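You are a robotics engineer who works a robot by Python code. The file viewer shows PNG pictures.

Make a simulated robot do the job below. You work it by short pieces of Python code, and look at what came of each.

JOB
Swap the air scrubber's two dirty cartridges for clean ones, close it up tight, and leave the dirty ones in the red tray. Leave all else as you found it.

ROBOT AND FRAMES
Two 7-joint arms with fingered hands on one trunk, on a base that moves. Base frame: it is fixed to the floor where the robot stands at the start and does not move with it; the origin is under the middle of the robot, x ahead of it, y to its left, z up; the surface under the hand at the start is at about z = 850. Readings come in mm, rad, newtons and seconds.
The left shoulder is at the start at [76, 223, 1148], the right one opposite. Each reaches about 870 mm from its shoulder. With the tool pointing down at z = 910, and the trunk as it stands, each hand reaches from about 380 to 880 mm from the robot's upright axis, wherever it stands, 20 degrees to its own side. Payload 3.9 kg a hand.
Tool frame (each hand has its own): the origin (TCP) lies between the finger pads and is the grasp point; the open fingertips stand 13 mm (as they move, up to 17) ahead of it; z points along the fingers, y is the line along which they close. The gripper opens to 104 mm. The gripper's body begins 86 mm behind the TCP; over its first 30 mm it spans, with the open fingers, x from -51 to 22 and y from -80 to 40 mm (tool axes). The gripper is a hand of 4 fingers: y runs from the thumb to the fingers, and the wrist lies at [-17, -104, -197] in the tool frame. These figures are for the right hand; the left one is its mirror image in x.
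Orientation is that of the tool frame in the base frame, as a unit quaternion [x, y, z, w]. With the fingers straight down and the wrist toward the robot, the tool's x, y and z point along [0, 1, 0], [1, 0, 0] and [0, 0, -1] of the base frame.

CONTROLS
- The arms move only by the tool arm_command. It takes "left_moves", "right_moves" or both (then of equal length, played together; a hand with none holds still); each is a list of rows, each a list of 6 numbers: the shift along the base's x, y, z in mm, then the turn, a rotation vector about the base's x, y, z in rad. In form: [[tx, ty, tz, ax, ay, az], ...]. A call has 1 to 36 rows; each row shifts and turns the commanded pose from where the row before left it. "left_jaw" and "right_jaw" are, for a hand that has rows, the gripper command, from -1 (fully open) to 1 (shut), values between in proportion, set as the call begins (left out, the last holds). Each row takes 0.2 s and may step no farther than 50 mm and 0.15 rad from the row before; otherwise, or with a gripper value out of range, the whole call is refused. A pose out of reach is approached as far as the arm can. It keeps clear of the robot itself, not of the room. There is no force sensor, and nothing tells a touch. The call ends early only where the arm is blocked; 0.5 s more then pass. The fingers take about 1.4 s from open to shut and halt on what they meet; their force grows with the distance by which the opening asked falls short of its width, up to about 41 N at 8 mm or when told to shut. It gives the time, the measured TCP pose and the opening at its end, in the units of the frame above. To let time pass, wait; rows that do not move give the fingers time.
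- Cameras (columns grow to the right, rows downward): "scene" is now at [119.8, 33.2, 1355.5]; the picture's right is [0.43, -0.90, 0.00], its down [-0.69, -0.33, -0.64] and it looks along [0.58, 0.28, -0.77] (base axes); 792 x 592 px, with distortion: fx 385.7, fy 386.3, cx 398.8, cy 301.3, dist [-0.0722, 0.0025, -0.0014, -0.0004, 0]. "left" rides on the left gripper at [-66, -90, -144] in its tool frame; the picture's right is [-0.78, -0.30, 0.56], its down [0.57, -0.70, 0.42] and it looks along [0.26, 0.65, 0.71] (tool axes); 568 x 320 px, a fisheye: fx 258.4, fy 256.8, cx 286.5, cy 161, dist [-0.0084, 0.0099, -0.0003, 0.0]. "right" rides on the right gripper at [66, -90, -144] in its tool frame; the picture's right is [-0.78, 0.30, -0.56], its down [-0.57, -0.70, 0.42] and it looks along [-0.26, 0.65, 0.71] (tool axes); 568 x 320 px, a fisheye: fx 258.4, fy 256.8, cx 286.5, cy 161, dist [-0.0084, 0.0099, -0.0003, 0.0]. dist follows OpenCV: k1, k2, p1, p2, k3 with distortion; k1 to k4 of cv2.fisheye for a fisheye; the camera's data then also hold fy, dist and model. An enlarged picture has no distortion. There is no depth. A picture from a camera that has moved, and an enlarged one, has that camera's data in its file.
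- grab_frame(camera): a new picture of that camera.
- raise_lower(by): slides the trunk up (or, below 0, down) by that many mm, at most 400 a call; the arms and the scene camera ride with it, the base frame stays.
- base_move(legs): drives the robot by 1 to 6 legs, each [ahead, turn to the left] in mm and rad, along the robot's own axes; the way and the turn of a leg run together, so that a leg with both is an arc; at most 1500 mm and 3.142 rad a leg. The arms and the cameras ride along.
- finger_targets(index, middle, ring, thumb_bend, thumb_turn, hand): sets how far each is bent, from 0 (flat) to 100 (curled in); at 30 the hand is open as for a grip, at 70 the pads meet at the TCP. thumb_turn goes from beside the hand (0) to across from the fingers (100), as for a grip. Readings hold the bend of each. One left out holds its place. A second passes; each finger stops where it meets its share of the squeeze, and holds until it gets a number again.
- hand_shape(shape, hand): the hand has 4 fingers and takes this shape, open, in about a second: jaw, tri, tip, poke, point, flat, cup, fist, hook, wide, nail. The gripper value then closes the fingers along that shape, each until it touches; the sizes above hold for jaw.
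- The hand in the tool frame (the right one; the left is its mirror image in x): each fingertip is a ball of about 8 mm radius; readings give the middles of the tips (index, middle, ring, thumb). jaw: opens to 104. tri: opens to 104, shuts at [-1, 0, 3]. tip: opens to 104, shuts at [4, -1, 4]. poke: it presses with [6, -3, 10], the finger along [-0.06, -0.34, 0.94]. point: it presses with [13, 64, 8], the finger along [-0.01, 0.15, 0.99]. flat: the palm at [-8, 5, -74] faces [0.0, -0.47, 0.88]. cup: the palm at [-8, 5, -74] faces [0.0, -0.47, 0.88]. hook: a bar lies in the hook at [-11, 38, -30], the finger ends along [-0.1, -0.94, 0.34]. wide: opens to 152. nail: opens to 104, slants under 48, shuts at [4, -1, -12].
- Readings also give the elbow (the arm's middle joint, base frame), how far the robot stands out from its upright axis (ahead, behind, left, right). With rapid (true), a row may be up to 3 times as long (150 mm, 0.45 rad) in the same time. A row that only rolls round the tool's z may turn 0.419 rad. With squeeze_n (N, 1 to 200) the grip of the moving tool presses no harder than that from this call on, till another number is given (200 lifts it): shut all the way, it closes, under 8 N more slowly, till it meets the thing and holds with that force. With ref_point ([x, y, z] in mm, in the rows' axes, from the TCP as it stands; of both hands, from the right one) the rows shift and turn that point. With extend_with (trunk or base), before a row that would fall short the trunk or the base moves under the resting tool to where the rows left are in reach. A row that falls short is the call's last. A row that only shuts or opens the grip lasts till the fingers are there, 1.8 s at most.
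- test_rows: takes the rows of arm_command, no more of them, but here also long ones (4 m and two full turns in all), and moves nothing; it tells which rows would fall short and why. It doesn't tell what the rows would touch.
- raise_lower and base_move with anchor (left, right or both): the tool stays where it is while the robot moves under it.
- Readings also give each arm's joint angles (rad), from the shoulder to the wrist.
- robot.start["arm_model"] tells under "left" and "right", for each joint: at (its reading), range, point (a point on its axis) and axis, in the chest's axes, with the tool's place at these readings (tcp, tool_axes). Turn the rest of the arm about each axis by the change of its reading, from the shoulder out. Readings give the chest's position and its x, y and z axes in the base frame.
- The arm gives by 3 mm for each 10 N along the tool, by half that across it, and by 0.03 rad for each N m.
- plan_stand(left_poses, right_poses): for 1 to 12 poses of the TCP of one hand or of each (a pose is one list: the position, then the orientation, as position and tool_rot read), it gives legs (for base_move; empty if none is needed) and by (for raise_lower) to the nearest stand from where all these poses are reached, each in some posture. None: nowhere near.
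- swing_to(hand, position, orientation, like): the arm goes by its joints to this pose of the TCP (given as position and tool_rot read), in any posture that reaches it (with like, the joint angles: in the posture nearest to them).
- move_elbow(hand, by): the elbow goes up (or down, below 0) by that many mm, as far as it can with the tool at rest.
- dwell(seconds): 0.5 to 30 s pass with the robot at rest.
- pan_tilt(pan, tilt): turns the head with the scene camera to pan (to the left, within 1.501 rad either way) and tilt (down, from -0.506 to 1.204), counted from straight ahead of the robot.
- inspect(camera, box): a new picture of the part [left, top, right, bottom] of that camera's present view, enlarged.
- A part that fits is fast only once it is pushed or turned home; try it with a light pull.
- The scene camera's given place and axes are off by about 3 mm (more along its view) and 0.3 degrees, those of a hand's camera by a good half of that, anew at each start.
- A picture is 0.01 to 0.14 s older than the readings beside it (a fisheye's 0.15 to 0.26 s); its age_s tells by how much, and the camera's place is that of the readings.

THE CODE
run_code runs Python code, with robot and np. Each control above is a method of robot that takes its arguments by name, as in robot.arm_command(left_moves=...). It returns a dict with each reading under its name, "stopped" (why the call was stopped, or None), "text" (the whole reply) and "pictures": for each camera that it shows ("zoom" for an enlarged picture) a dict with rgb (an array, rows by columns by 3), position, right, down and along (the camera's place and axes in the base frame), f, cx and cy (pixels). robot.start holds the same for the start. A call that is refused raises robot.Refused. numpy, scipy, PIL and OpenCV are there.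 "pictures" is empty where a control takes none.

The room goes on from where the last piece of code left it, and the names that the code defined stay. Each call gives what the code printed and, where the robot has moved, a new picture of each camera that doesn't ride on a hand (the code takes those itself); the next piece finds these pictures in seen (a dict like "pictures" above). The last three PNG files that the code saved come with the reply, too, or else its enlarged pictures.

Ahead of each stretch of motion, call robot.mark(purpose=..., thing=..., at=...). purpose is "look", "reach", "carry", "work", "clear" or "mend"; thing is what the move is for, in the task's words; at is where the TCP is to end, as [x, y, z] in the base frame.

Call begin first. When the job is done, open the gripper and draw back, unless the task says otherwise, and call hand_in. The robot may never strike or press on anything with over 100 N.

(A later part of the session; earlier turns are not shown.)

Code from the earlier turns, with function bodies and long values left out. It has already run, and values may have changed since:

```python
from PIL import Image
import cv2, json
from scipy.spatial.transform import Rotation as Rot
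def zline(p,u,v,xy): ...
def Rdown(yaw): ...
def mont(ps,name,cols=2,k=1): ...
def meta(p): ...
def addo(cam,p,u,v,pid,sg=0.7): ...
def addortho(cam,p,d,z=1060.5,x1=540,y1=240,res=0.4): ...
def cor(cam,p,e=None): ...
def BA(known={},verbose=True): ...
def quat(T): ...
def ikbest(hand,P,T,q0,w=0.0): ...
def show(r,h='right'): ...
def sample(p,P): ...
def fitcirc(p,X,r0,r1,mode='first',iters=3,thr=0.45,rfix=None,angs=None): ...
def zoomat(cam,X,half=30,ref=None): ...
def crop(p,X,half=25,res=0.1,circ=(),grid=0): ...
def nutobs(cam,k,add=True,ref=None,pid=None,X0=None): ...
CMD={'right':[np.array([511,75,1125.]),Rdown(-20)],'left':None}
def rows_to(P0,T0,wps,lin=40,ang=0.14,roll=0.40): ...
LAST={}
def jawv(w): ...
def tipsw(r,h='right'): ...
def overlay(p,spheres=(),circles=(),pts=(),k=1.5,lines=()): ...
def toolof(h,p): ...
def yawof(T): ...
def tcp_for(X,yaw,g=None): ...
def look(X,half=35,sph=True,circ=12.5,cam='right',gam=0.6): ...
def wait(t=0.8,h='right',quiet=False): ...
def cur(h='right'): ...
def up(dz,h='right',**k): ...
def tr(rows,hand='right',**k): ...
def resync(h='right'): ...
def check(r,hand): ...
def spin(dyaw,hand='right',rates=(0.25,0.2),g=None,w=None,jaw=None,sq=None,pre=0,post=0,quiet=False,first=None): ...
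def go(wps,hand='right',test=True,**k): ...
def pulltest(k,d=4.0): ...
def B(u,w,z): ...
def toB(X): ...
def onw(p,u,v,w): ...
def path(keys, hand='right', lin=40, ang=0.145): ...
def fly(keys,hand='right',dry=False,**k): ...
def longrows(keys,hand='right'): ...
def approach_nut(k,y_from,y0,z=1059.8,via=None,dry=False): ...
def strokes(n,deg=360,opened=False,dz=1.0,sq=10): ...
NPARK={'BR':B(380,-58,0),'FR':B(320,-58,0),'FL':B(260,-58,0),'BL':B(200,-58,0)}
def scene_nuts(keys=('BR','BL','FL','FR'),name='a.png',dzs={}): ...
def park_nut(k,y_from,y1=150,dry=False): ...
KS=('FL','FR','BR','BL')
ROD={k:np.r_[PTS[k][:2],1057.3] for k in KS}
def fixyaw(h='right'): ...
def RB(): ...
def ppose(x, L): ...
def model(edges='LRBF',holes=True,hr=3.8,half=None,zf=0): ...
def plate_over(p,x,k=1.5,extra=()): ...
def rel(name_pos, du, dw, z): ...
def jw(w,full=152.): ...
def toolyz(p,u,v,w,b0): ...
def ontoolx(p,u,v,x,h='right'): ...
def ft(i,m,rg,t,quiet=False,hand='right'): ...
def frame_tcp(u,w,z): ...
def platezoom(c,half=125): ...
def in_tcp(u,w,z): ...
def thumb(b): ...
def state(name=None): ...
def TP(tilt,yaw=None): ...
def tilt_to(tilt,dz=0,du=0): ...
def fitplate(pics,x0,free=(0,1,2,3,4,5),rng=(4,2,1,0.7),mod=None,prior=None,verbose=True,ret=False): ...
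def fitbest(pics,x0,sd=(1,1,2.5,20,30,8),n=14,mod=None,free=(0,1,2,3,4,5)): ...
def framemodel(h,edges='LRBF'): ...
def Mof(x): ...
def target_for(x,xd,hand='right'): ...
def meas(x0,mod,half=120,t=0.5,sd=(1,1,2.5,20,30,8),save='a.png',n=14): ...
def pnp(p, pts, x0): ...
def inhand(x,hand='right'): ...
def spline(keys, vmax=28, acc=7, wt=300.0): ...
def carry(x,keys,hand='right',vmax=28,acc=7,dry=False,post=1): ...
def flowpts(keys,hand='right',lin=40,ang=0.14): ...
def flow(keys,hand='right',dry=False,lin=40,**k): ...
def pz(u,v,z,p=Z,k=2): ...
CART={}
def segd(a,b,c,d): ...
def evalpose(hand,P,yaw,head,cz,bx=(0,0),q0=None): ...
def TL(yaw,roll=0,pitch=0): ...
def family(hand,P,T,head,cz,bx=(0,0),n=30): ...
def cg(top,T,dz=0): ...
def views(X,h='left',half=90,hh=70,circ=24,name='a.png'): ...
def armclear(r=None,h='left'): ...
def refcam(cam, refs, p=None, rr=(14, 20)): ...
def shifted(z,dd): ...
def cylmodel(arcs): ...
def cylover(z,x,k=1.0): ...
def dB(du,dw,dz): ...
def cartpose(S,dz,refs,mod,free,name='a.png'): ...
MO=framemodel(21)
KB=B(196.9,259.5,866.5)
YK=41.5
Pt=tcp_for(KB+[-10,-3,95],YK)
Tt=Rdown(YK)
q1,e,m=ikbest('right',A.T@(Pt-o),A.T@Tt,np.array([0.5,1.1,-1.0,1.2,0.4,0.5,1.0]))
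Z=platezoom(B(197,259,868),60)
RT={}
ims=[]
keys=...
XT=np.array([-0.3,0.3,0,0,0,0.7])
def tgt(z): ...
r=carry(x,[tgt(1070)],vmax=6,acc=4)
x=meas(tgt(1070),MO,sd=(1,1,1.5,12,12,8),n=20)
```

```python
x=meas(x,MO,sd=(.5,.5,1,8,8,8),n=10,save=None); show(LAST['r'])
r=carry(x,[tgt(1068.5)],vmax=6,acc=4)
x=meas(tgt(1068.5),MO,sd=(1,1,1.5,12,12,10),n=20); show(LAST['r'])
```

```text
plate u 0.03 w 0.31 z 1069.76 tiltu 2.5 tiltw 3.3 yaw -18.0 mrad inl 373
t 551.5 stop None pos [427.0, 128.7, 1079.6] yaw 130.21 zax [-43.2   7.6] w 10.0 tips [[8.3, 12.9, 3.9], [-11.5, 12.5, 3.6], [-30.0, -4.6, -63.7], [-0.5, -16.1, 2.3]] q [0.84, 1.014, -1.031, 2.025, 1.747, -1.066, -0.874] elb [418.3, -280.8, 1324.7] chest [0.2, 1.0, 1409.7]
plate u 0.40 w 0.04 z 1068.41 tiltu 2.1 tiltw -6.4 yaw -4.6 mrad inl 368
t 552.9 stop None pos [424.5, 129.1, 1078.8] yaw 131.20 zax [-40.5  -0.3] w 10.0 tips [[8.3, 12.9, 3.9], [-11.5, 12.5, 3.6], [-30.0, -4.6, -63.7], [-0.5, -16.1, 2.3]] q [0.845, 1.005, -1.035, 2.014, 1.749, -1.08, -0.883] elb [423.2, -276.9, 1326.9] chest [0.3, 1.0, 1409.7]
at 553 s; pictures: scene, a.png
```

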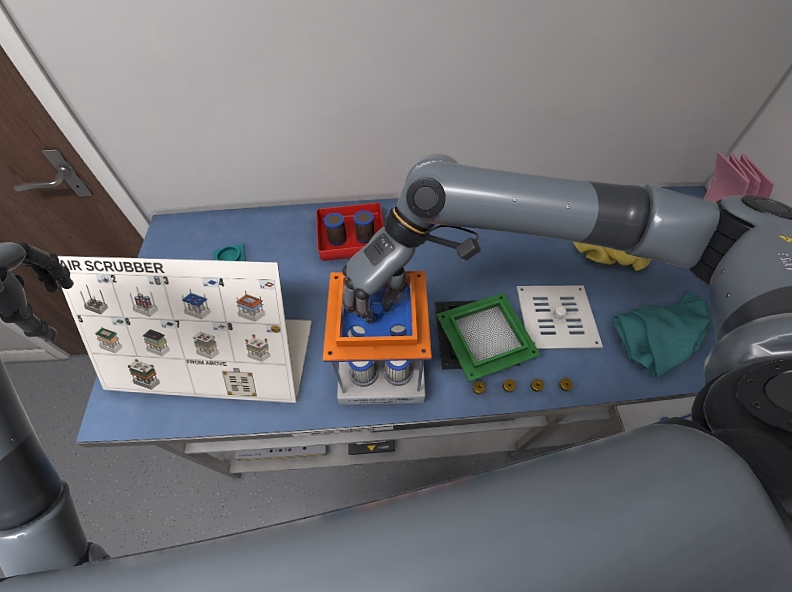

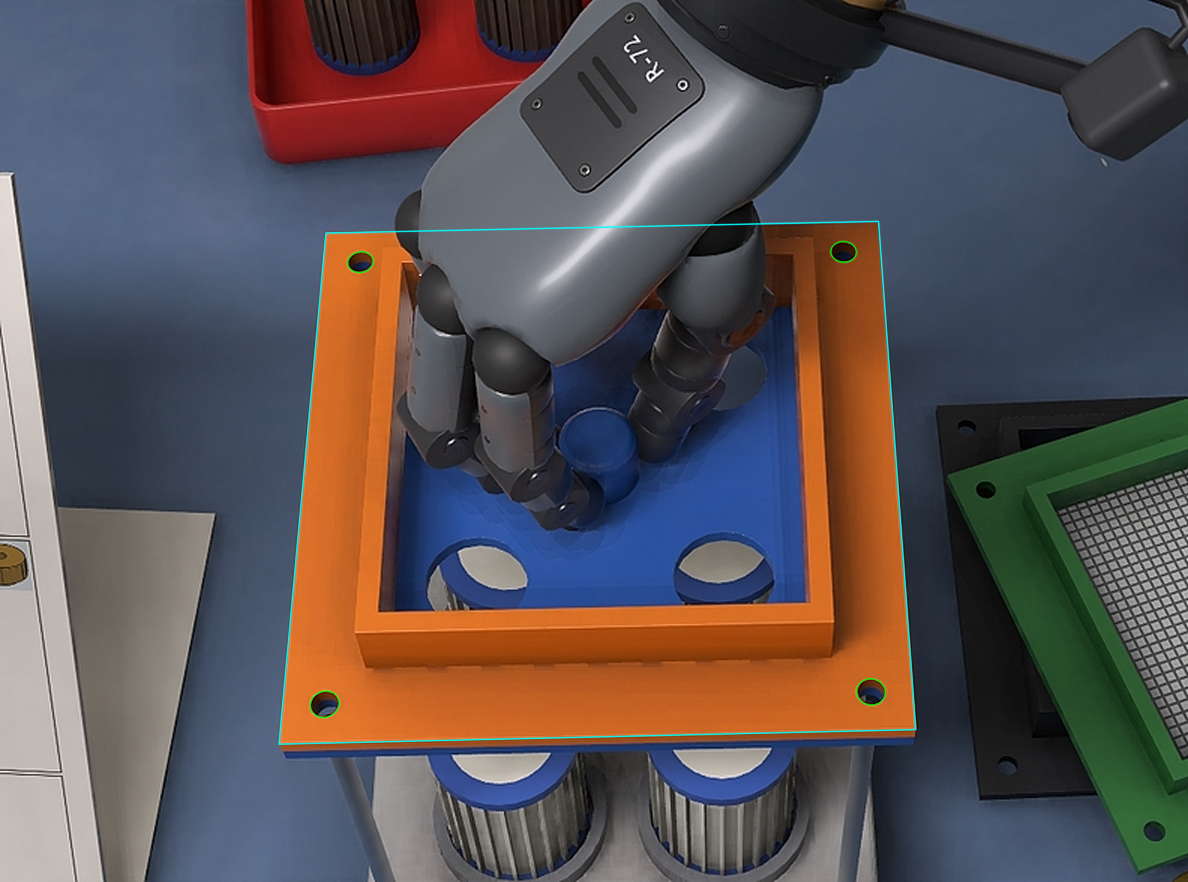

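```python
r=carry(x,[tgt(1067),tgt(1054)],vmax=3,acc=2)
x=meas(tgt(1054),MO,sd=(1,1,2.5,25,25,6),n=20); show(LAST['r'])
```

```text
plate u -1.14 w 0.47 z 1056.57 tiltu 1.1 tiltw -1.1 yaw -0.1 mrad inl 364
t 555.1 stop None pos [425.6, 129.3, 1066.6] yaw 131.55 zax [-44.    8.9] w 10.0 tips [[8.3, 12.9, 3.9], [-11.5, 12.5, 3.6], [-30.0, -4.6, -63.7], [-0.5, -16.1, 2.3]] q [0.831, 0.984, -1.045, 1.988, 1.738, -1.072, -0.915] elb [421.6, -272.5, 1318.5] chest [0.5, -1.0, 1409.3]
at 555 s; pictures: scene, a.png
```

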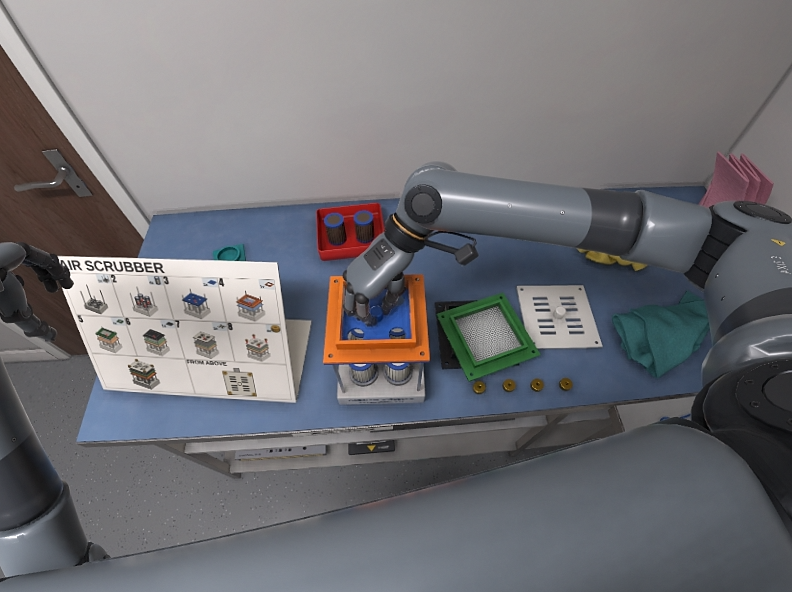

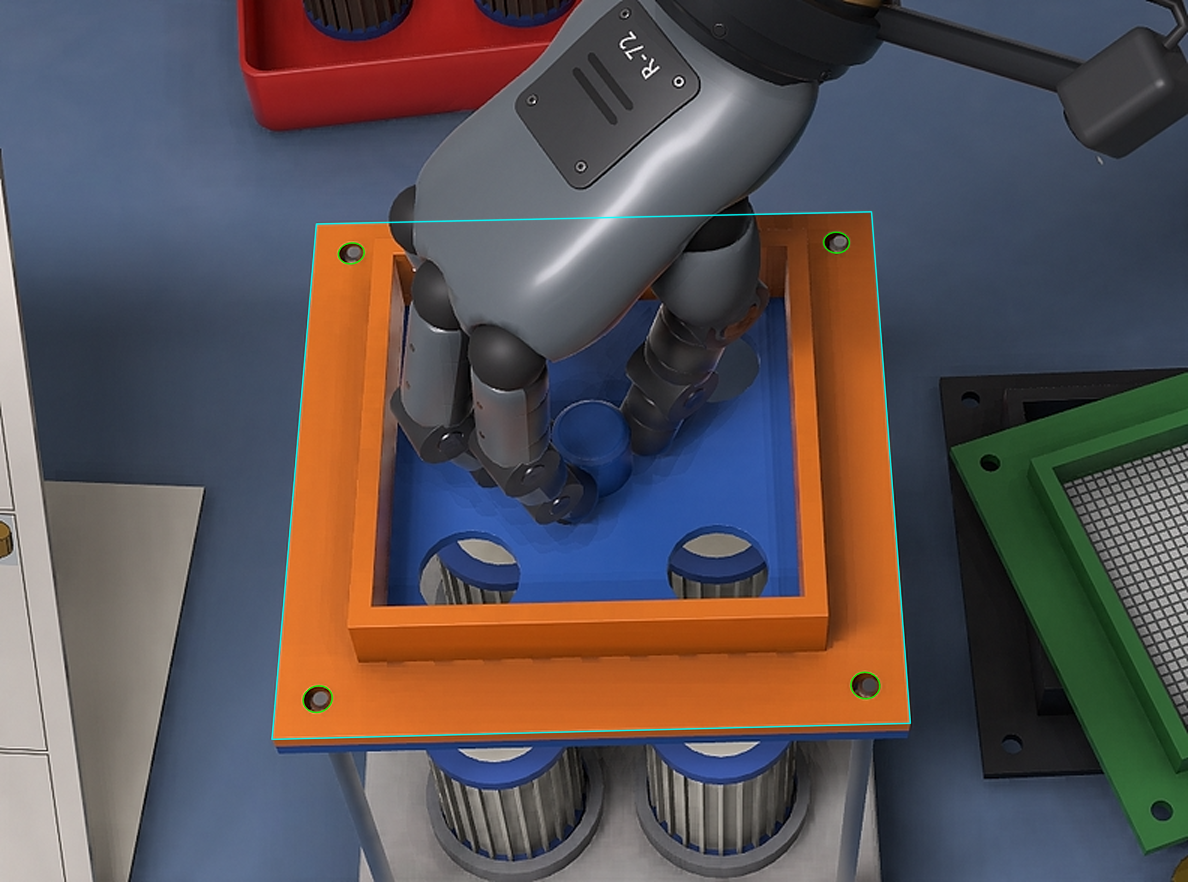

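```python
r=carry(x,[tgt(1050),tgt(973.0)],vmax=8,acc=3)
x=meas(tgt(973.5),MO,sd=(1,1,2.5,15,15,6),n=20); show(LAST['r']); state()
```

```text
STOPPED stopped in row 6 (right hand): the arm was blocked; the commanded pose is now the measured one
Traceback (most recent call last):
  File "code140", line 1, in <module>
    r=carry(x,[tgt(1050),tgt(973.0)],vmax=8,acc=3)
  File "code88", line 17, in carry
    return go(w,hand,ang=0.15,post=post,quiet=True)
  File "code37", line 32, in go
    if r['stopped']: raise RuntimeError(r['stopped'])
                     ^^^^^^^^^^^^^^^^^^^^^^^^^^^^^^^^
RuntimeError: stopped in row 6 (right hand): the arm was blocked; the commanded pose is now the measured one
at 557 s; pictures: scene
```

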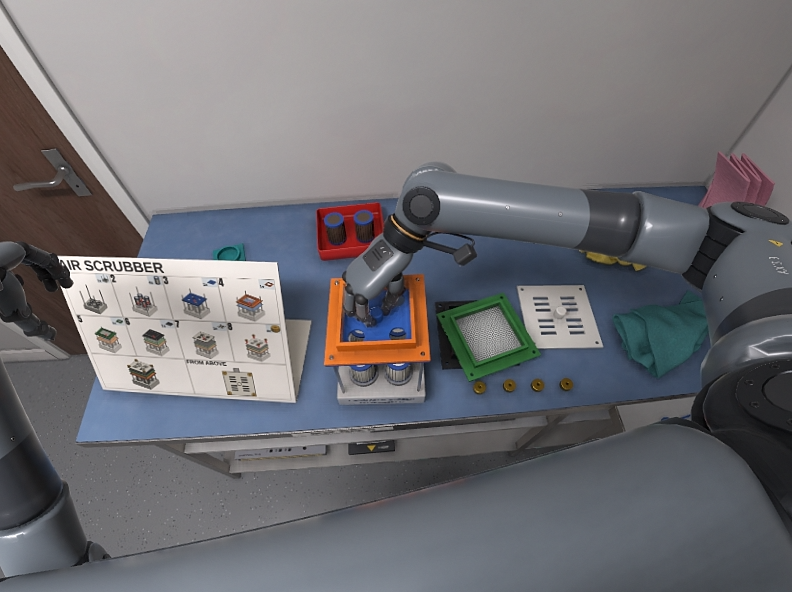

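```python
r=LAST['r']; print(r['text'][-700:]); show(r)
x=meas(tgt(1052),MO,t=0,sd=(1,1,4,25,25,6),n=30); state()
ims=[]
for k in KS:
    Zr=platezoom(RT[k]-[0,0,4],22); ims.append(cv2.resize(np.asarray(Zr['rgb']),None,fx=0.6,fy=0.6))
ph=robot.grab_frame(camera='right')['pictures']['right']
mont([ims[3],ims[2],ims[0],ims[1]],'b.png',2)
Image.fromarray(ph['rgb']).resize((1420,800)).save('c.png')
```

```text
: tri
right_bend: [65.0, 66.0, 100.0, 64.0, 100.0]
right_fingertips: [[8.1, 12.5, 5.5], [-11.5, 12.5, 3.6], [-30.0, -4.6, -63.7], [0.6, -15.1, 1.2]]
right_joint angles: [0.829, 0.976, -1.047, 1.984, 1.717, -1.08, -0.904]
right_elbow: [421.3, -269.8, 1315.0]
right joints allow a turn about the tool's z of: [2.793, -2.618]
trunk travel left (down, up): [-863.0, 77.0]
robot x, y, heading: [1.0, -0.3, 0.428]
stands out: [550.0, 244.0, 418.0, 488.0]
chest position: [0.9, -0.5, 1407.5]
chest axes: [[0.9122, 0.4098, -0.0001], [-0.4098, 0.9122, 0.0002], [0.0002, -0.0002, 1.0]]
head pan, tilt: [-0.229, 1.0]
stopped in row 6 (right hand): the arm was blocked; the commanded pose is now the measured one
t 556.6 stop stopped in row 6 (right hand): the arm was blocked; the commanded pose is now the measured one pos [426.4, 131.0, 1063.6] yaw 131.57 zax [-33.5  -2. ] w 10.0 tips [[8.1, 12.5, 5.5], [-11.5, 12.5, 3.6], [-30.0, -4.6, -63.7], [0.6, -15.1, 1.2]] q [0.829, 0.976, -1.047, 1.984, 1.717, -1.08, -0.904] elb [421.3, -269.8, 1315.0] chest [0.9, -0.5, 1407.5]
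plate u -0.62 w -0.16 z 1053.74 tiltu 2.3 tiltw -45.8 yaw 0.5 mrad inl 360
[65.0, 66.0, 100.0, 64.0, 100.0] [[  -7.45  -12.95 1058.58]
 [ -17.03    4.2  1059.96]
 [ -10.81   30.92 1126.38]
 [  12.98    7.22 1062.1 ]] tcp [  -0.48    0.4  1063.6 ] cmd [  -0.48    0.4  1063.6 ]
cam tcp [  -2.77    0.97 1063.22] cam in cmd frame [  65.01  -89.36 -144.02]
at 557 s; pictures: a.png, b.png, c.png
```

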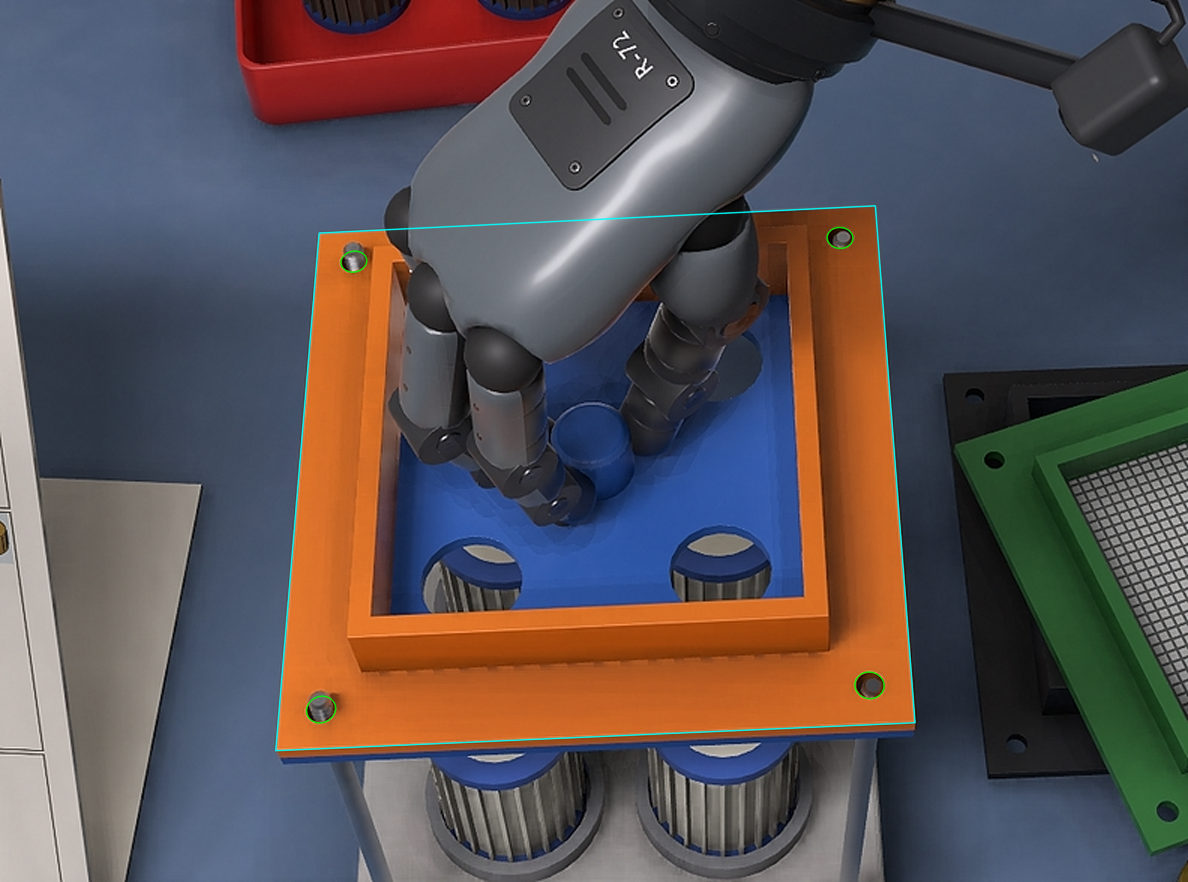

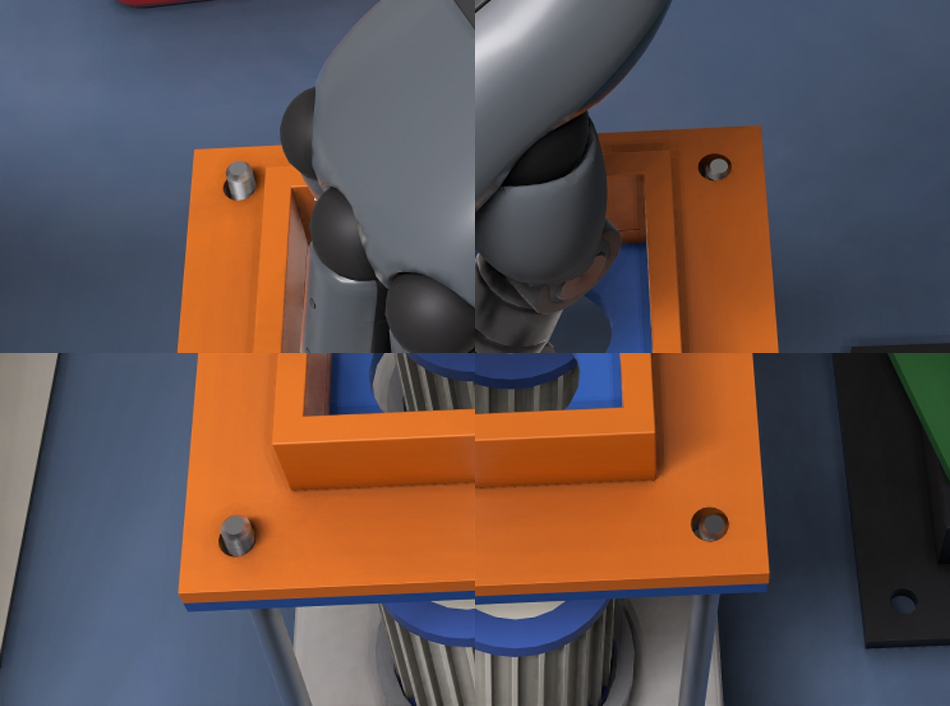

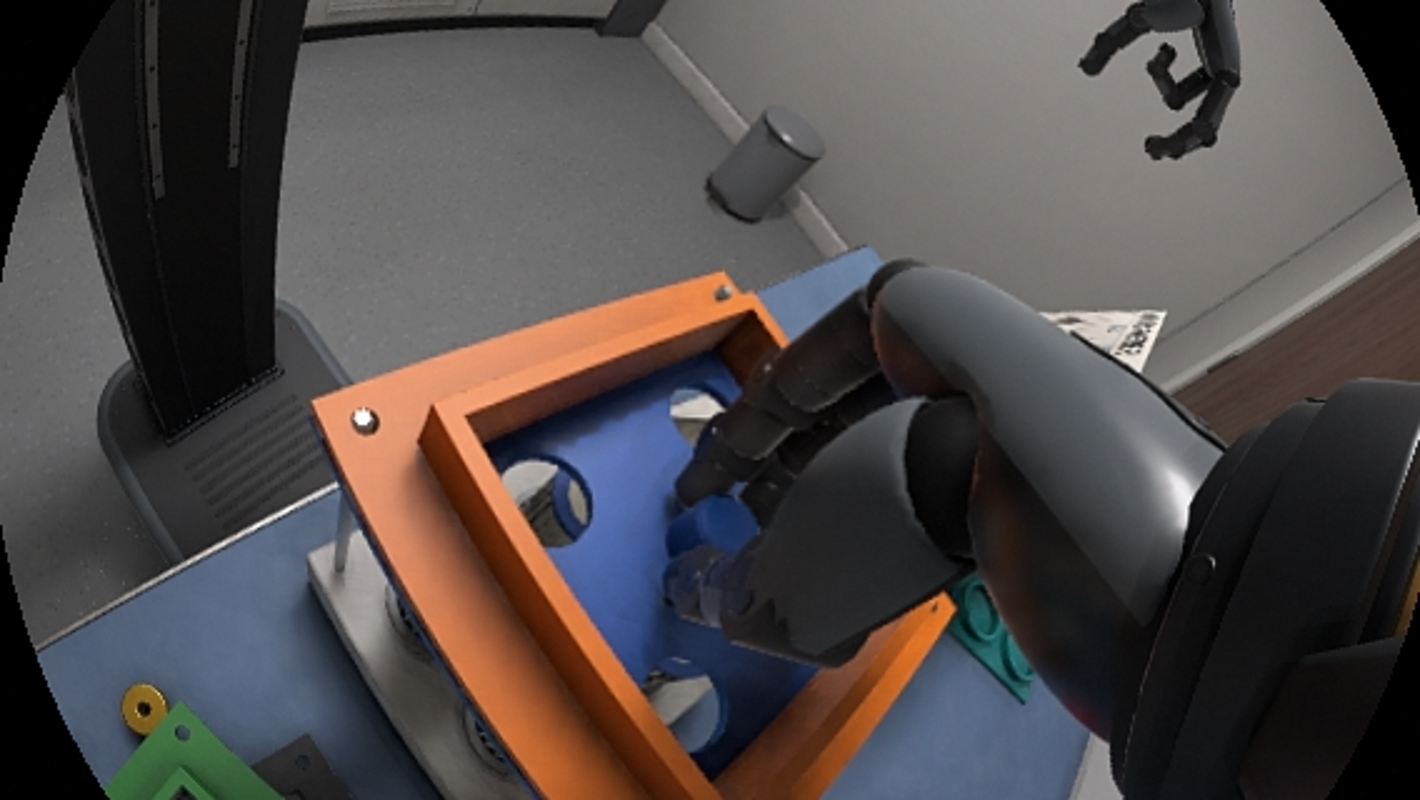

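```python
def bluemodel():
    L=[];N=[]
    for cu,cw,a0,a1 in [(-34,-34,-110,110),(34,-34,-110,110),(34,34,-180,-60)]:
        for a in np.radians(np.arange(a0,a1,4.)):
            n=np.array([-np.sin(a),np.cos(a),0]); L.append(np.array([cu,cw,-4.6])+13.9*n); N.append(-n)
    for t in np.linspace(-80,80,50): L.append([t,-83.1,-9.3]); N.append([0,-1,0])
    return np.array(L),np.array(N)
MBL=bluemodel()
Z=platezoom(B(0,-35,1050),100)
xo=fitbest(Z,x,mod=MO,sd=(.3,.3,.5,4,4,2),n=6)
xq=fitbest(Z,x,mod=MBL,free=(0,1,5),sd=(.4,.4,0,0,0,4),n=10)
for k,(a,b) in dict(FL=(-1,-1),FR=(1,-1),BR=(1,1),BL=(-1,1)).items():
    print(k,'blue hole bottom - rod',(toB(ppose(xq,[[72*a,72*b,-9.3]])[0])-toB(RT[k])).round(2),'orange top',(toB(ppose(x,[[72*a,72*b,0]])[0])-toB(RT[k])).round(2))
an=np.radians(np.arange(0,361,6.))
Image.fromarray(overlay(Z,k=2,lines=[ppose(xq,np.stack([cu+13.9*np.cos(an),cw+13.9*np.sin(an),-4.6+0*an],1)) for cu,cw in[(-34,-34),(34,-34),(34,34)]]+[ppose(xq,[[-83.1,-83.1,-4.7],[-83.1,-83.1,-9.3],[83.1,-83.1,-9.3],[83.1,-83.1,-4.7]])])).save('a.png')
ims=[]
for k in KS:
    X0=np.r_[RT[k][:2],1057.3]; Zr=platezoom(X0,45)
    X,rr,fr=fitcirc(Zr,X0,1.2,2.7,mode='max'); print(k,toB(X)-toB(X0),rr,fr); ims.append(crop(Zr,X0,8,0.05,[(X,rr)]))
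mont(ims,'b.png',4)
```

```text
plate u -0.56 w -0.13 z 1053.72 tiltu 2.9 tiltw -46.6 yaw 0.5 mrad inl 353
plate u -0.79 w -0.04 z 1053.74 tiltu 2.3 tiltw -45.8 yaw 1.0 mrad inl 177
FL blue hole bottom - rod [  0.04  -0.26 -16.32] orange top [-0.27 -0.37 -7.03]
FR blue hole bottom - rod [-0.27 -0.25 -9.72] orange top [-0.57 -0.44 -0.43]
BR blue hole bottom - rod [-0.49 -0.39 -9.39] orange top [-0.71 -0.58 -0.1 ]
BL blue hole bottom - rod [ -0.12  -0.38 -15.99] orange top [-0.34 -0.48 -6.7 ]
FL [ 0.18 -0.52  0.  ] 2.0270046131316244 0.9111111111111111
FR [ 0.54 -0.67  0.  ] 1.9707525370434111 1.0
BR [ 0.42 -0.38  0.  ] 2.006219822827373 0.9777777777777777
BL [ 0.25 -0.36  0.  ] 2.0078901257288524 0.8777777777777778
at 557 s; pictures: a.png, b.png
```

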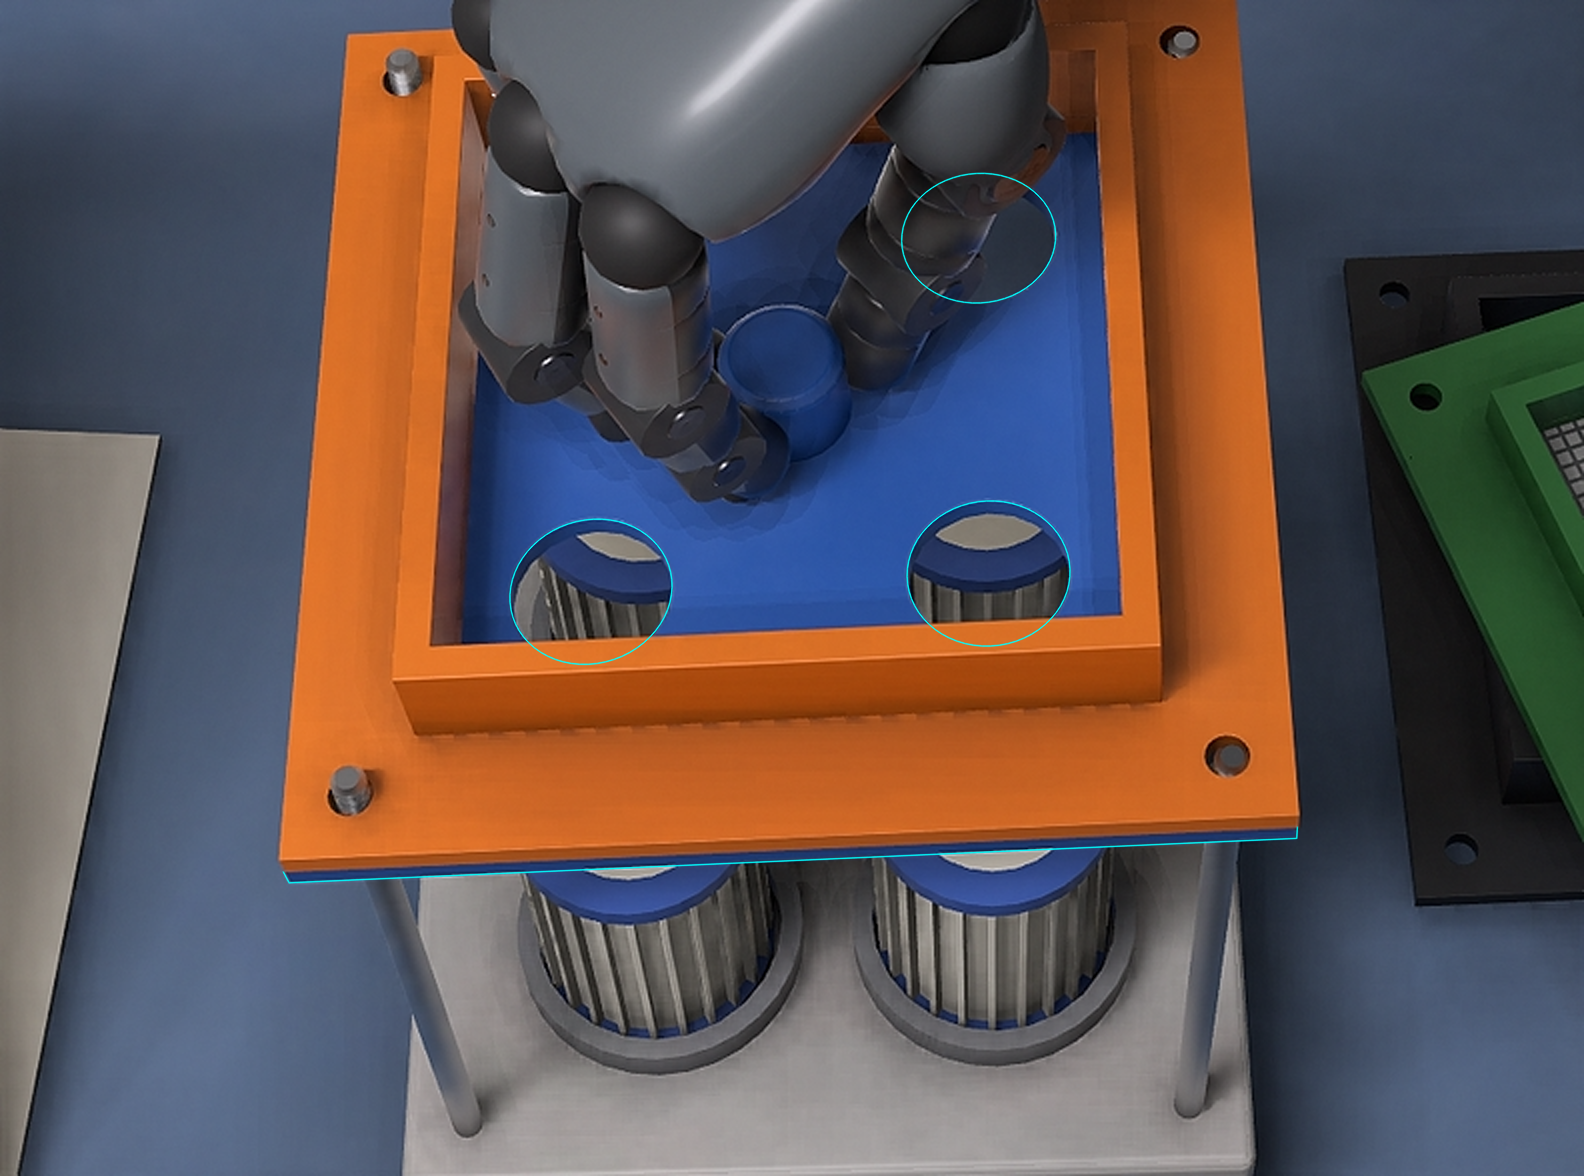

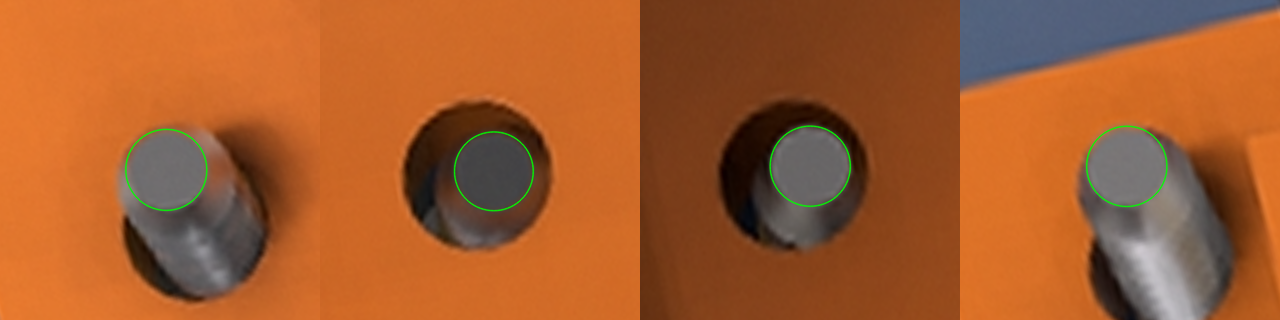

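```python
robot.mark(purpose='mend',thing='blue plate caught on the rods',at=[float(v) for v in cur()+dB(1,0,-4)])
resync('right')
k1=x+[0.9,0,0.8,0,0,0]; k2=np.array([x[0]+1.2,x[1],x[2]-4.0,0,0,0.5])
r=go([(*target_for(x,k1),50)]+[(*target_for(x,k1+(k2-k1)*s_),50) for s_ in (0.2,0.45,0.7,1)],post=1)
x=meas(k2,MO,sd=(1,1,3,15,25,6),n=24); state()
```

```text
resync [ 430.1   133.14 1062.65] 131.56581414716172 [-33.45  -2.01] spread [0.48 0.36 0.63]
t 558.1 stop None pos [427.0, 129.6, 1062.1] yaw 131.84 zax [-33.5  42.8] w 9.2 tips [[8.4, 13.7, 5.1], [-10.3, 13.8, 5.0], [-30.0, -4.6, -63.7], [-0.6, -13.3, 1.8]] q [0.799, 0.986, -1.028, 1.984, 1.733, -1.052, -0.956] elb [416.1, -275.7, 1314.4] chest [-1.8, 0.3, 1408.7]
plate u -0.98 w 0.55 z 1051.50 tiltu 1.5 tiltw -70.0 yaw -0.1 mrad inl 360
[64.0, 65.0, 100.0, 64.0, 100.0] [[  -7.01  -13.47 1057.73]
 [ -16.28    2.77 1057.85]
 [  -6.74   30.69 1125.5 ]
 [  12.2     7.69 1059.6 ]] tcp [   1.02    0.69 1062.1 ] cmd [  -0.17    4.5  1058.68]
cam tcp [  -1.9     0.4  1062.07] cam in cmd frame [  70.15  -86.19 -147.92]
at 559 s; pictures: scene, a.png
```

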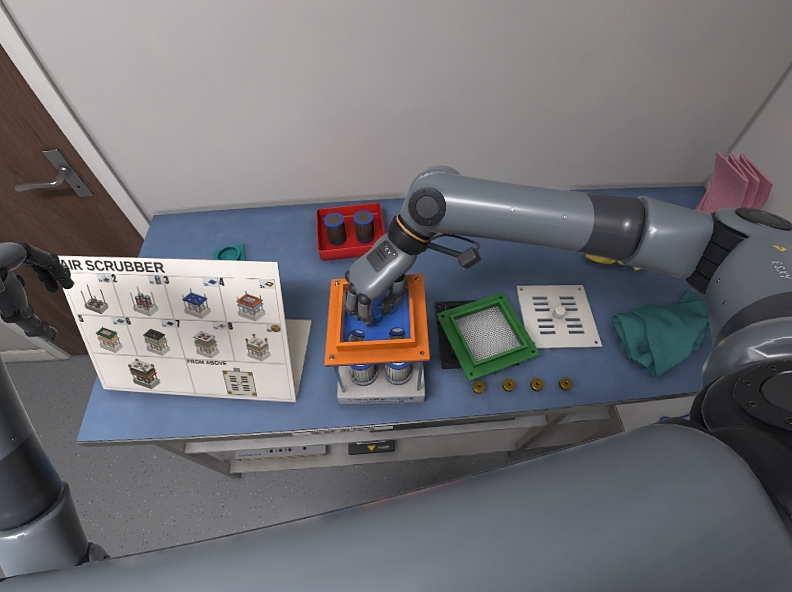

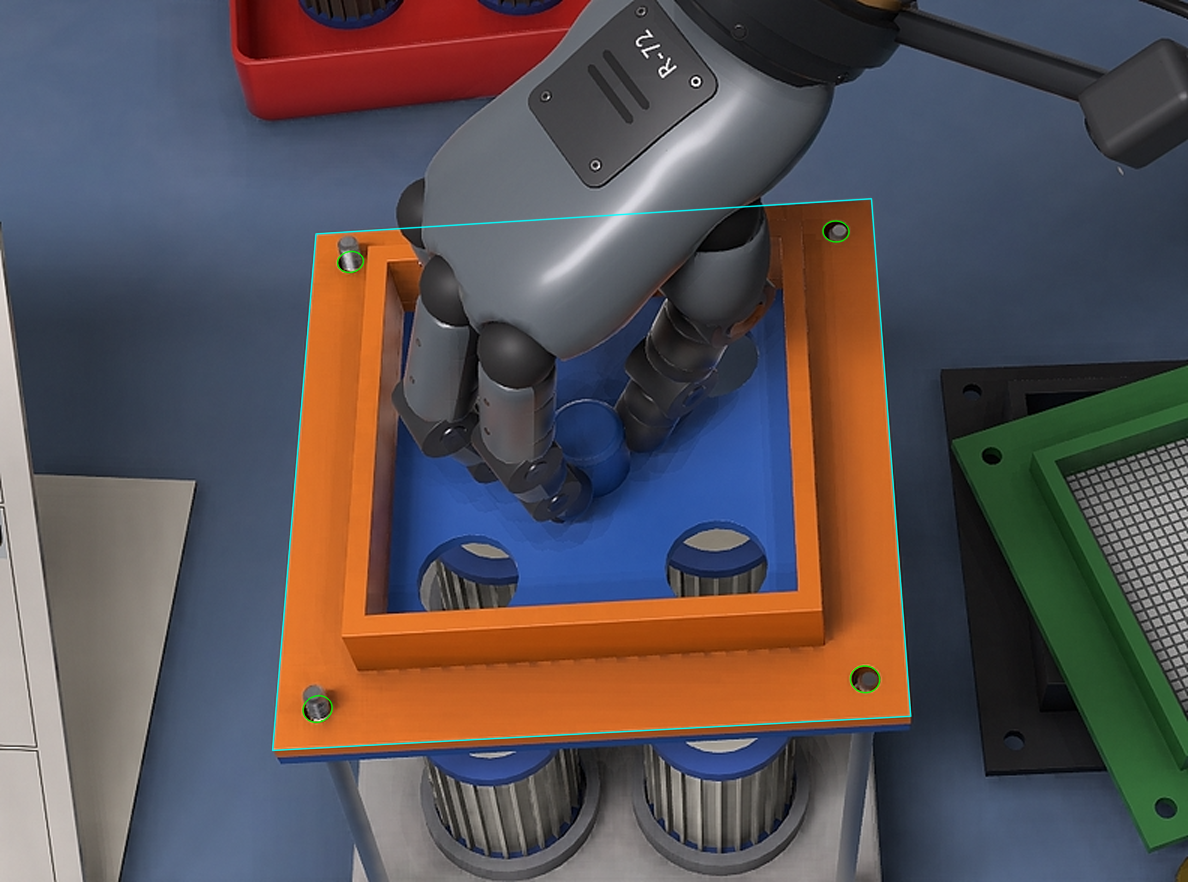

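```python
r=LAST['r']; sv_=[CMD['right'][0].copy(),CMD['right'][1].copy()]; print('my cmd',sv_[0],toB(sv_[0]),sv_[1][:2,2]*1000,yawof(sv_[1]))
g=robot.test_rows(right_moves=[[0,0,0,0,0,0]]); print(g['text'])
print(tipsw(r).round(1))
resync('right'); print(toB(cur()))
CMD['right']=sv_
ims=[]
for k in KS:
    X0=np.r_[RT[k][:2],1057.3]; Zr=platezoom(X0,45)
    X,rr,fr=fitcirc(Zr,X0,1.2,2.7,mode='max'); print(k,toB(X)-toB(X0),rr,fr); ims.append(crop(Zr,X0,8,0.05,[(X,rr)]))
mont(ims,'b.png',4)
for n,X0 in dict(FL=CART['FL'],FR=B(33.69,-33.87,964)).items():
    Zc=platezoom(X0-[0,0,20],60); X,rr,fr=fitcirc(Zc,X0,14,20,mode='max',angs=np.arange(140,245,3),rfix=16.83); print(n,toB(X)-toB(X0),fr)
for k,X0 in NPARK.items():
    X0=np.r_[X0[:2],864]; Zc=platezoom(X0,40); X,rr,fr=fitcirc(Zc,X0,9,15,angs=np.arange(-90,95,4)); print(k,toB(X),rr,fr)
```

```text
my cmd [ 430.47  131.57 1058.68] [  -0.17    4.5  1058.68] [-45.46  42.24] 131.61658287100363
every row is in reach
right fingertips at the last pose, as now bent (base frame): [[415.0, 137.0, 1055.0], [429.0, 149.0, 1055.0], [459.0, 145.0, 1122.0], [440.0, 121.0, 1056.0]]
[[ 411.4  134.4 1057.7]
 [ 425.3  146.9 1057.9]
 [ 454.7  143.6 1125.5]
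 [ 436.2  120.2 1059.6]]
resync [ 430.88  131.33 1058.78] 131.73082934820866 [-34.62  40.3 ] spread [0.13 0.71 0.28]
[   0.16    4.85 1058.78]
FL [-0.11  0.09  0.  ] 2.0660023964246315 0.9111111111111111
FR [ 0.04 -0.04  0.  ] 1.9749038592895012 0.9777777777777777
BR [-0.01 -0.04  0.  ] 1.99185299869734 0.9333333333333333
BL [ 0.03 -0.06  0.  ] 1.9995841066563997 0.8777777777777778
FL [-0.23  1.39  0.  ] 0.3142857142857143
FR [-0.04 -0.07  0.  ] 0.7142857142857143
BR [380.2  -58.98 864.  ] 12.446577586301228 0.9148936170212766
FR [319.3  -58.08 864.  ] 12.422787501492003 0.9148936170212766
FL [198.37 -58.84 864.  ] 12.444520808544004 0.723404255319149
BL [260.66 -56.9  864.  ] 12.44617103088977 0.9574468085106383
at 559 s; pictures: scene, b.png
```

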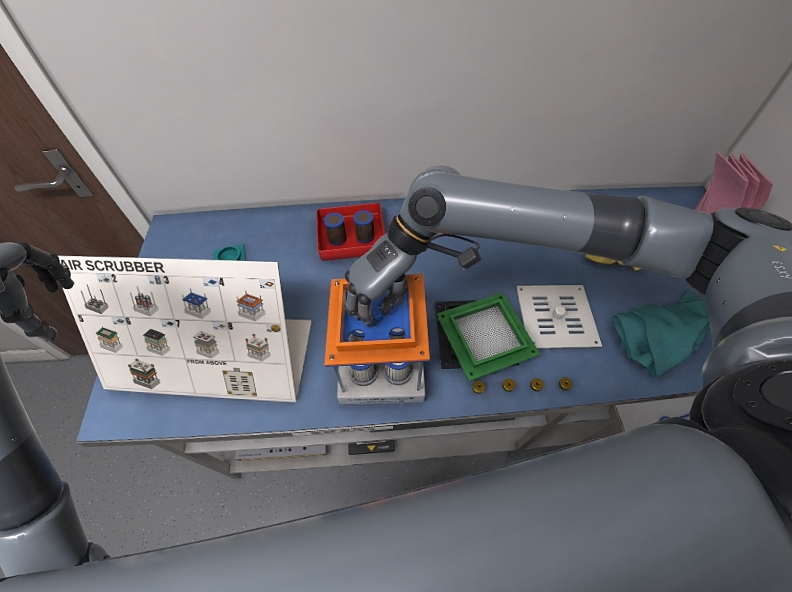

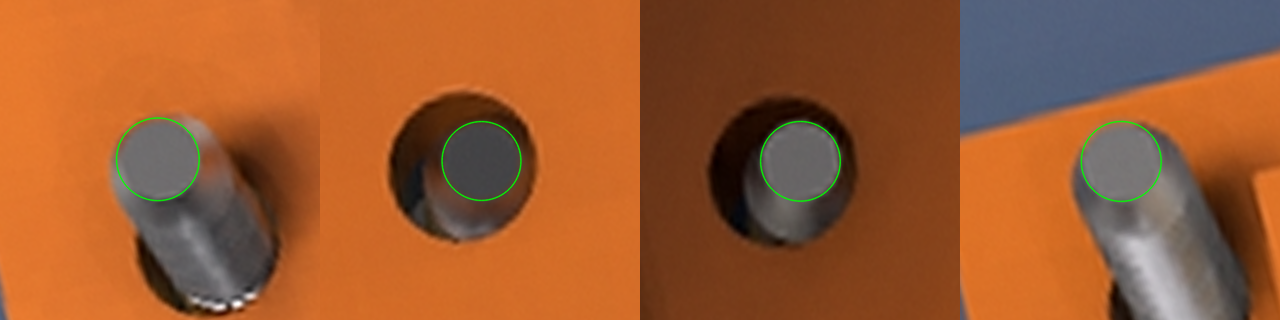

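```python
def withz(yaw,zx,zy):
    z=np.array([zx/1000,zy/1000,-1.]); z/=np.linalg.norm(z); ax=np.cross([0,0,-1.],z); return Rot.from_rotvec(ax).as_matrix()@Rdown(yaw)
Tn=withz(131.4,-43,7); Th=withz(131.5,-44,30)
r=go([(B(0.8,0,1062.5),Th,50),(B(1.6,-1,1068.5),Tn,2.5)],post=1)
x=meas(tgt(1059),MO,sd=(1,1,3,15,30,6),n=24); state(); print(LAST['r']['right_fingertips'])
```

```text
t 559.8 stop None pos [425.7, 129.1, 1067.6] yaw 131.20 zax [-37.5  20.1] w 9.7 tips [[8.4, 12.6, 4.6], [-11.1, 13.0, 3.9], [-30.0, -4.6, -63.7], [-0.5, -15.5, 3.1]] q [0.812, 0.997, -1.026, 2.007, 1.728, -1.066, -0.911] elb [417.5, -279.9, 1316.1] chest [1.2, 0.7, 1409.7]
plate u -0.01 w -0.18 z 1058.49 tiltu 16.4 tiltw -13.0 yaw 5.6 mrad inl 370
[65.0, 66.0, 100.0, 64.0, 100.0] [[  -5.78  -14.51 1063.87]
 [ -15.58    2.36 1064.28]
 [  -7.42   29.75 1130.76]
 [  14.49    6.95 1064.04]] tcp [   1.28   -0.9  1067.8 ] cmd [   1.6   -1.  1068.5]
cam tcp [  -0.59   -1.52 1067.97] cam in cmd frame [  68.07  -89.67 -142.37]
[[8.4, 12.6, 4.6], [-11.1, 13.0, 3.9], [-30.0, -4.6, -63.7], [-0.5, -15.5, 3.1]]
at 560 s; pictures: scene, a.png
```

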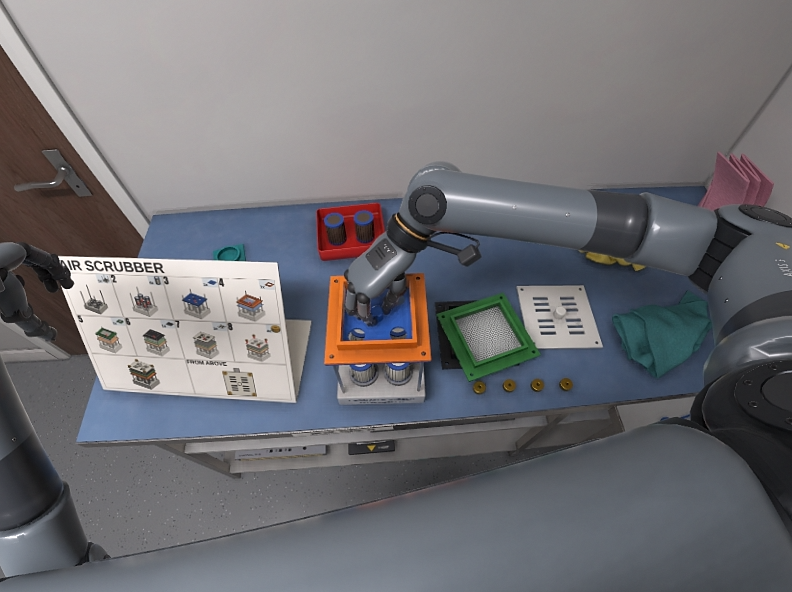

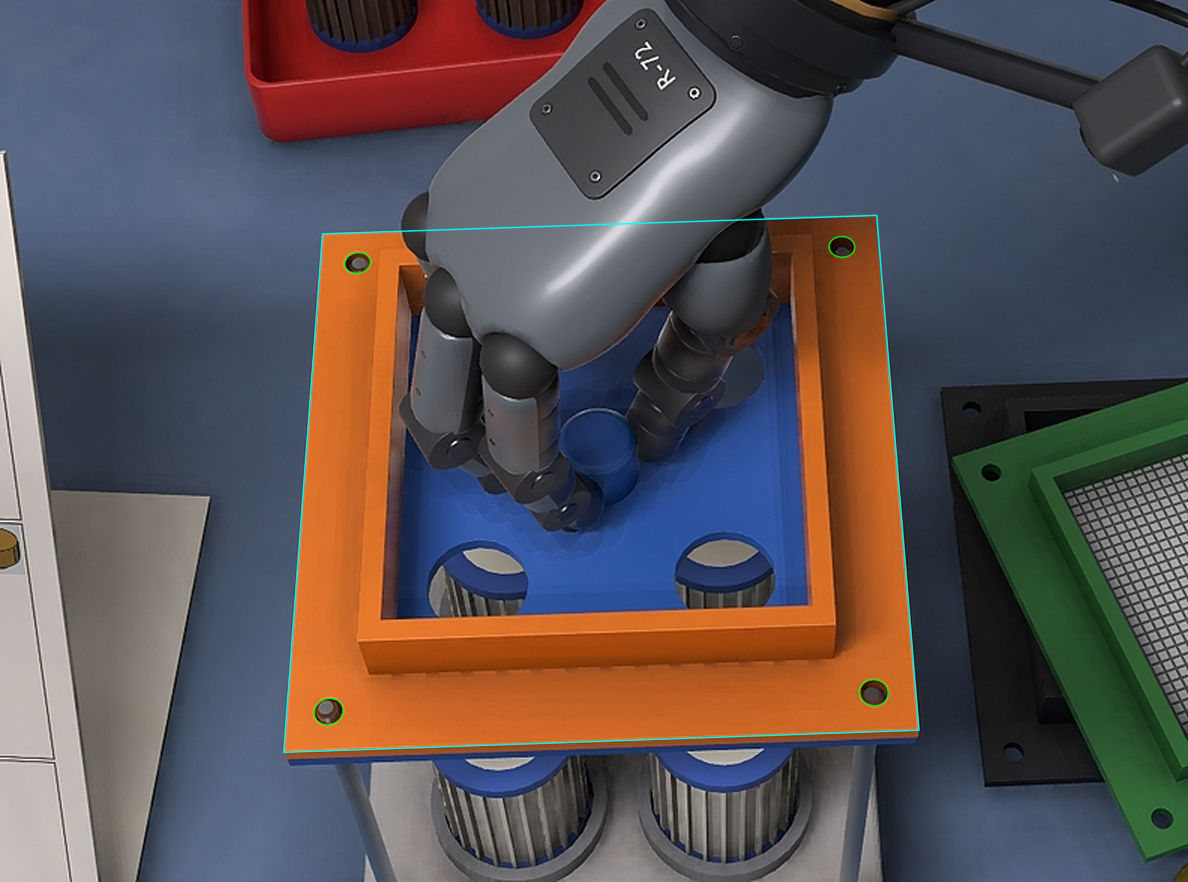

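```python
XT=np.array([0.0,0.25,0,0,0,0.7])
def holeerr(x,dz=-4.6):
    print('  '.join('%s %s'%(k,(toB(ppose(x,[[72*a,72*b,dz]])[0])-toB(RT[k])).round(2)) for k,(a,b) in dict(FL=(-1,-1),FR=(1,-1),BR=(1,1),BL=(-1,1)).items()))
robot.mark(purpose='work',thing='blue plate with the orange frame down the rods',at=[float(v) for v in target_for(x,tgt(973.5))[0]])
r=go([(*target_for(x,tgt(1058.3)),50),(*target_for(x,tgt(1053.5)),1.7)],post=1)
x=meas(tgt(1054),MO,sd=(1,1,3,20,30,6),n=24); state(); holeerr(x,-9.3)
```

```text
t 561.3 stop None pos [425.6, 129.8, 1064.0] yaw 131.21 zax [-60.4  24.3] w 9.7 tips [[8.4, 12.6, 4.6], [-11.1, 13.0, 3.9], [-30.0, -4.6, -63.7], [-0.5, -15.5, 3.1]] q [0.801, 0.986, -1.023, 1.984, 1.749, -1.068, -0.935] elb [418.4, -278.9, 1314.4] chest [0.9, 0.4, 1409.7]
plate u 0.06 w -0.25 z 1053.65 tiltu -0.5 tiltw -4.3 yaw 5.3 mrad inl 362
[65.0, 66.0, 100.0, 64.0, 100.0] [[  -6.68  -14.38 1060.54]
 [ -16.49    2.49 1060.76]
 [  -7.81   30.9  1126.75]
 [  13.58    7.08 1060.21]] tcp [   0.4    -0.71 1064.2 ] cmd [   1.74   -0.42 1063.51]
cam tcp [   0.35   -1.92 1061.71] cam in cmd frame [  68.18  -89.9  -141.61]
FL [  0.73  -0.82 -13.22]  FR [  0.58  -0.18 -12.61]  BR [ -0.26  -0.32 -12.68]  BL [ -0.04  -0.94 -13.29]
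at 562 s; pictures: scene, a.png
```

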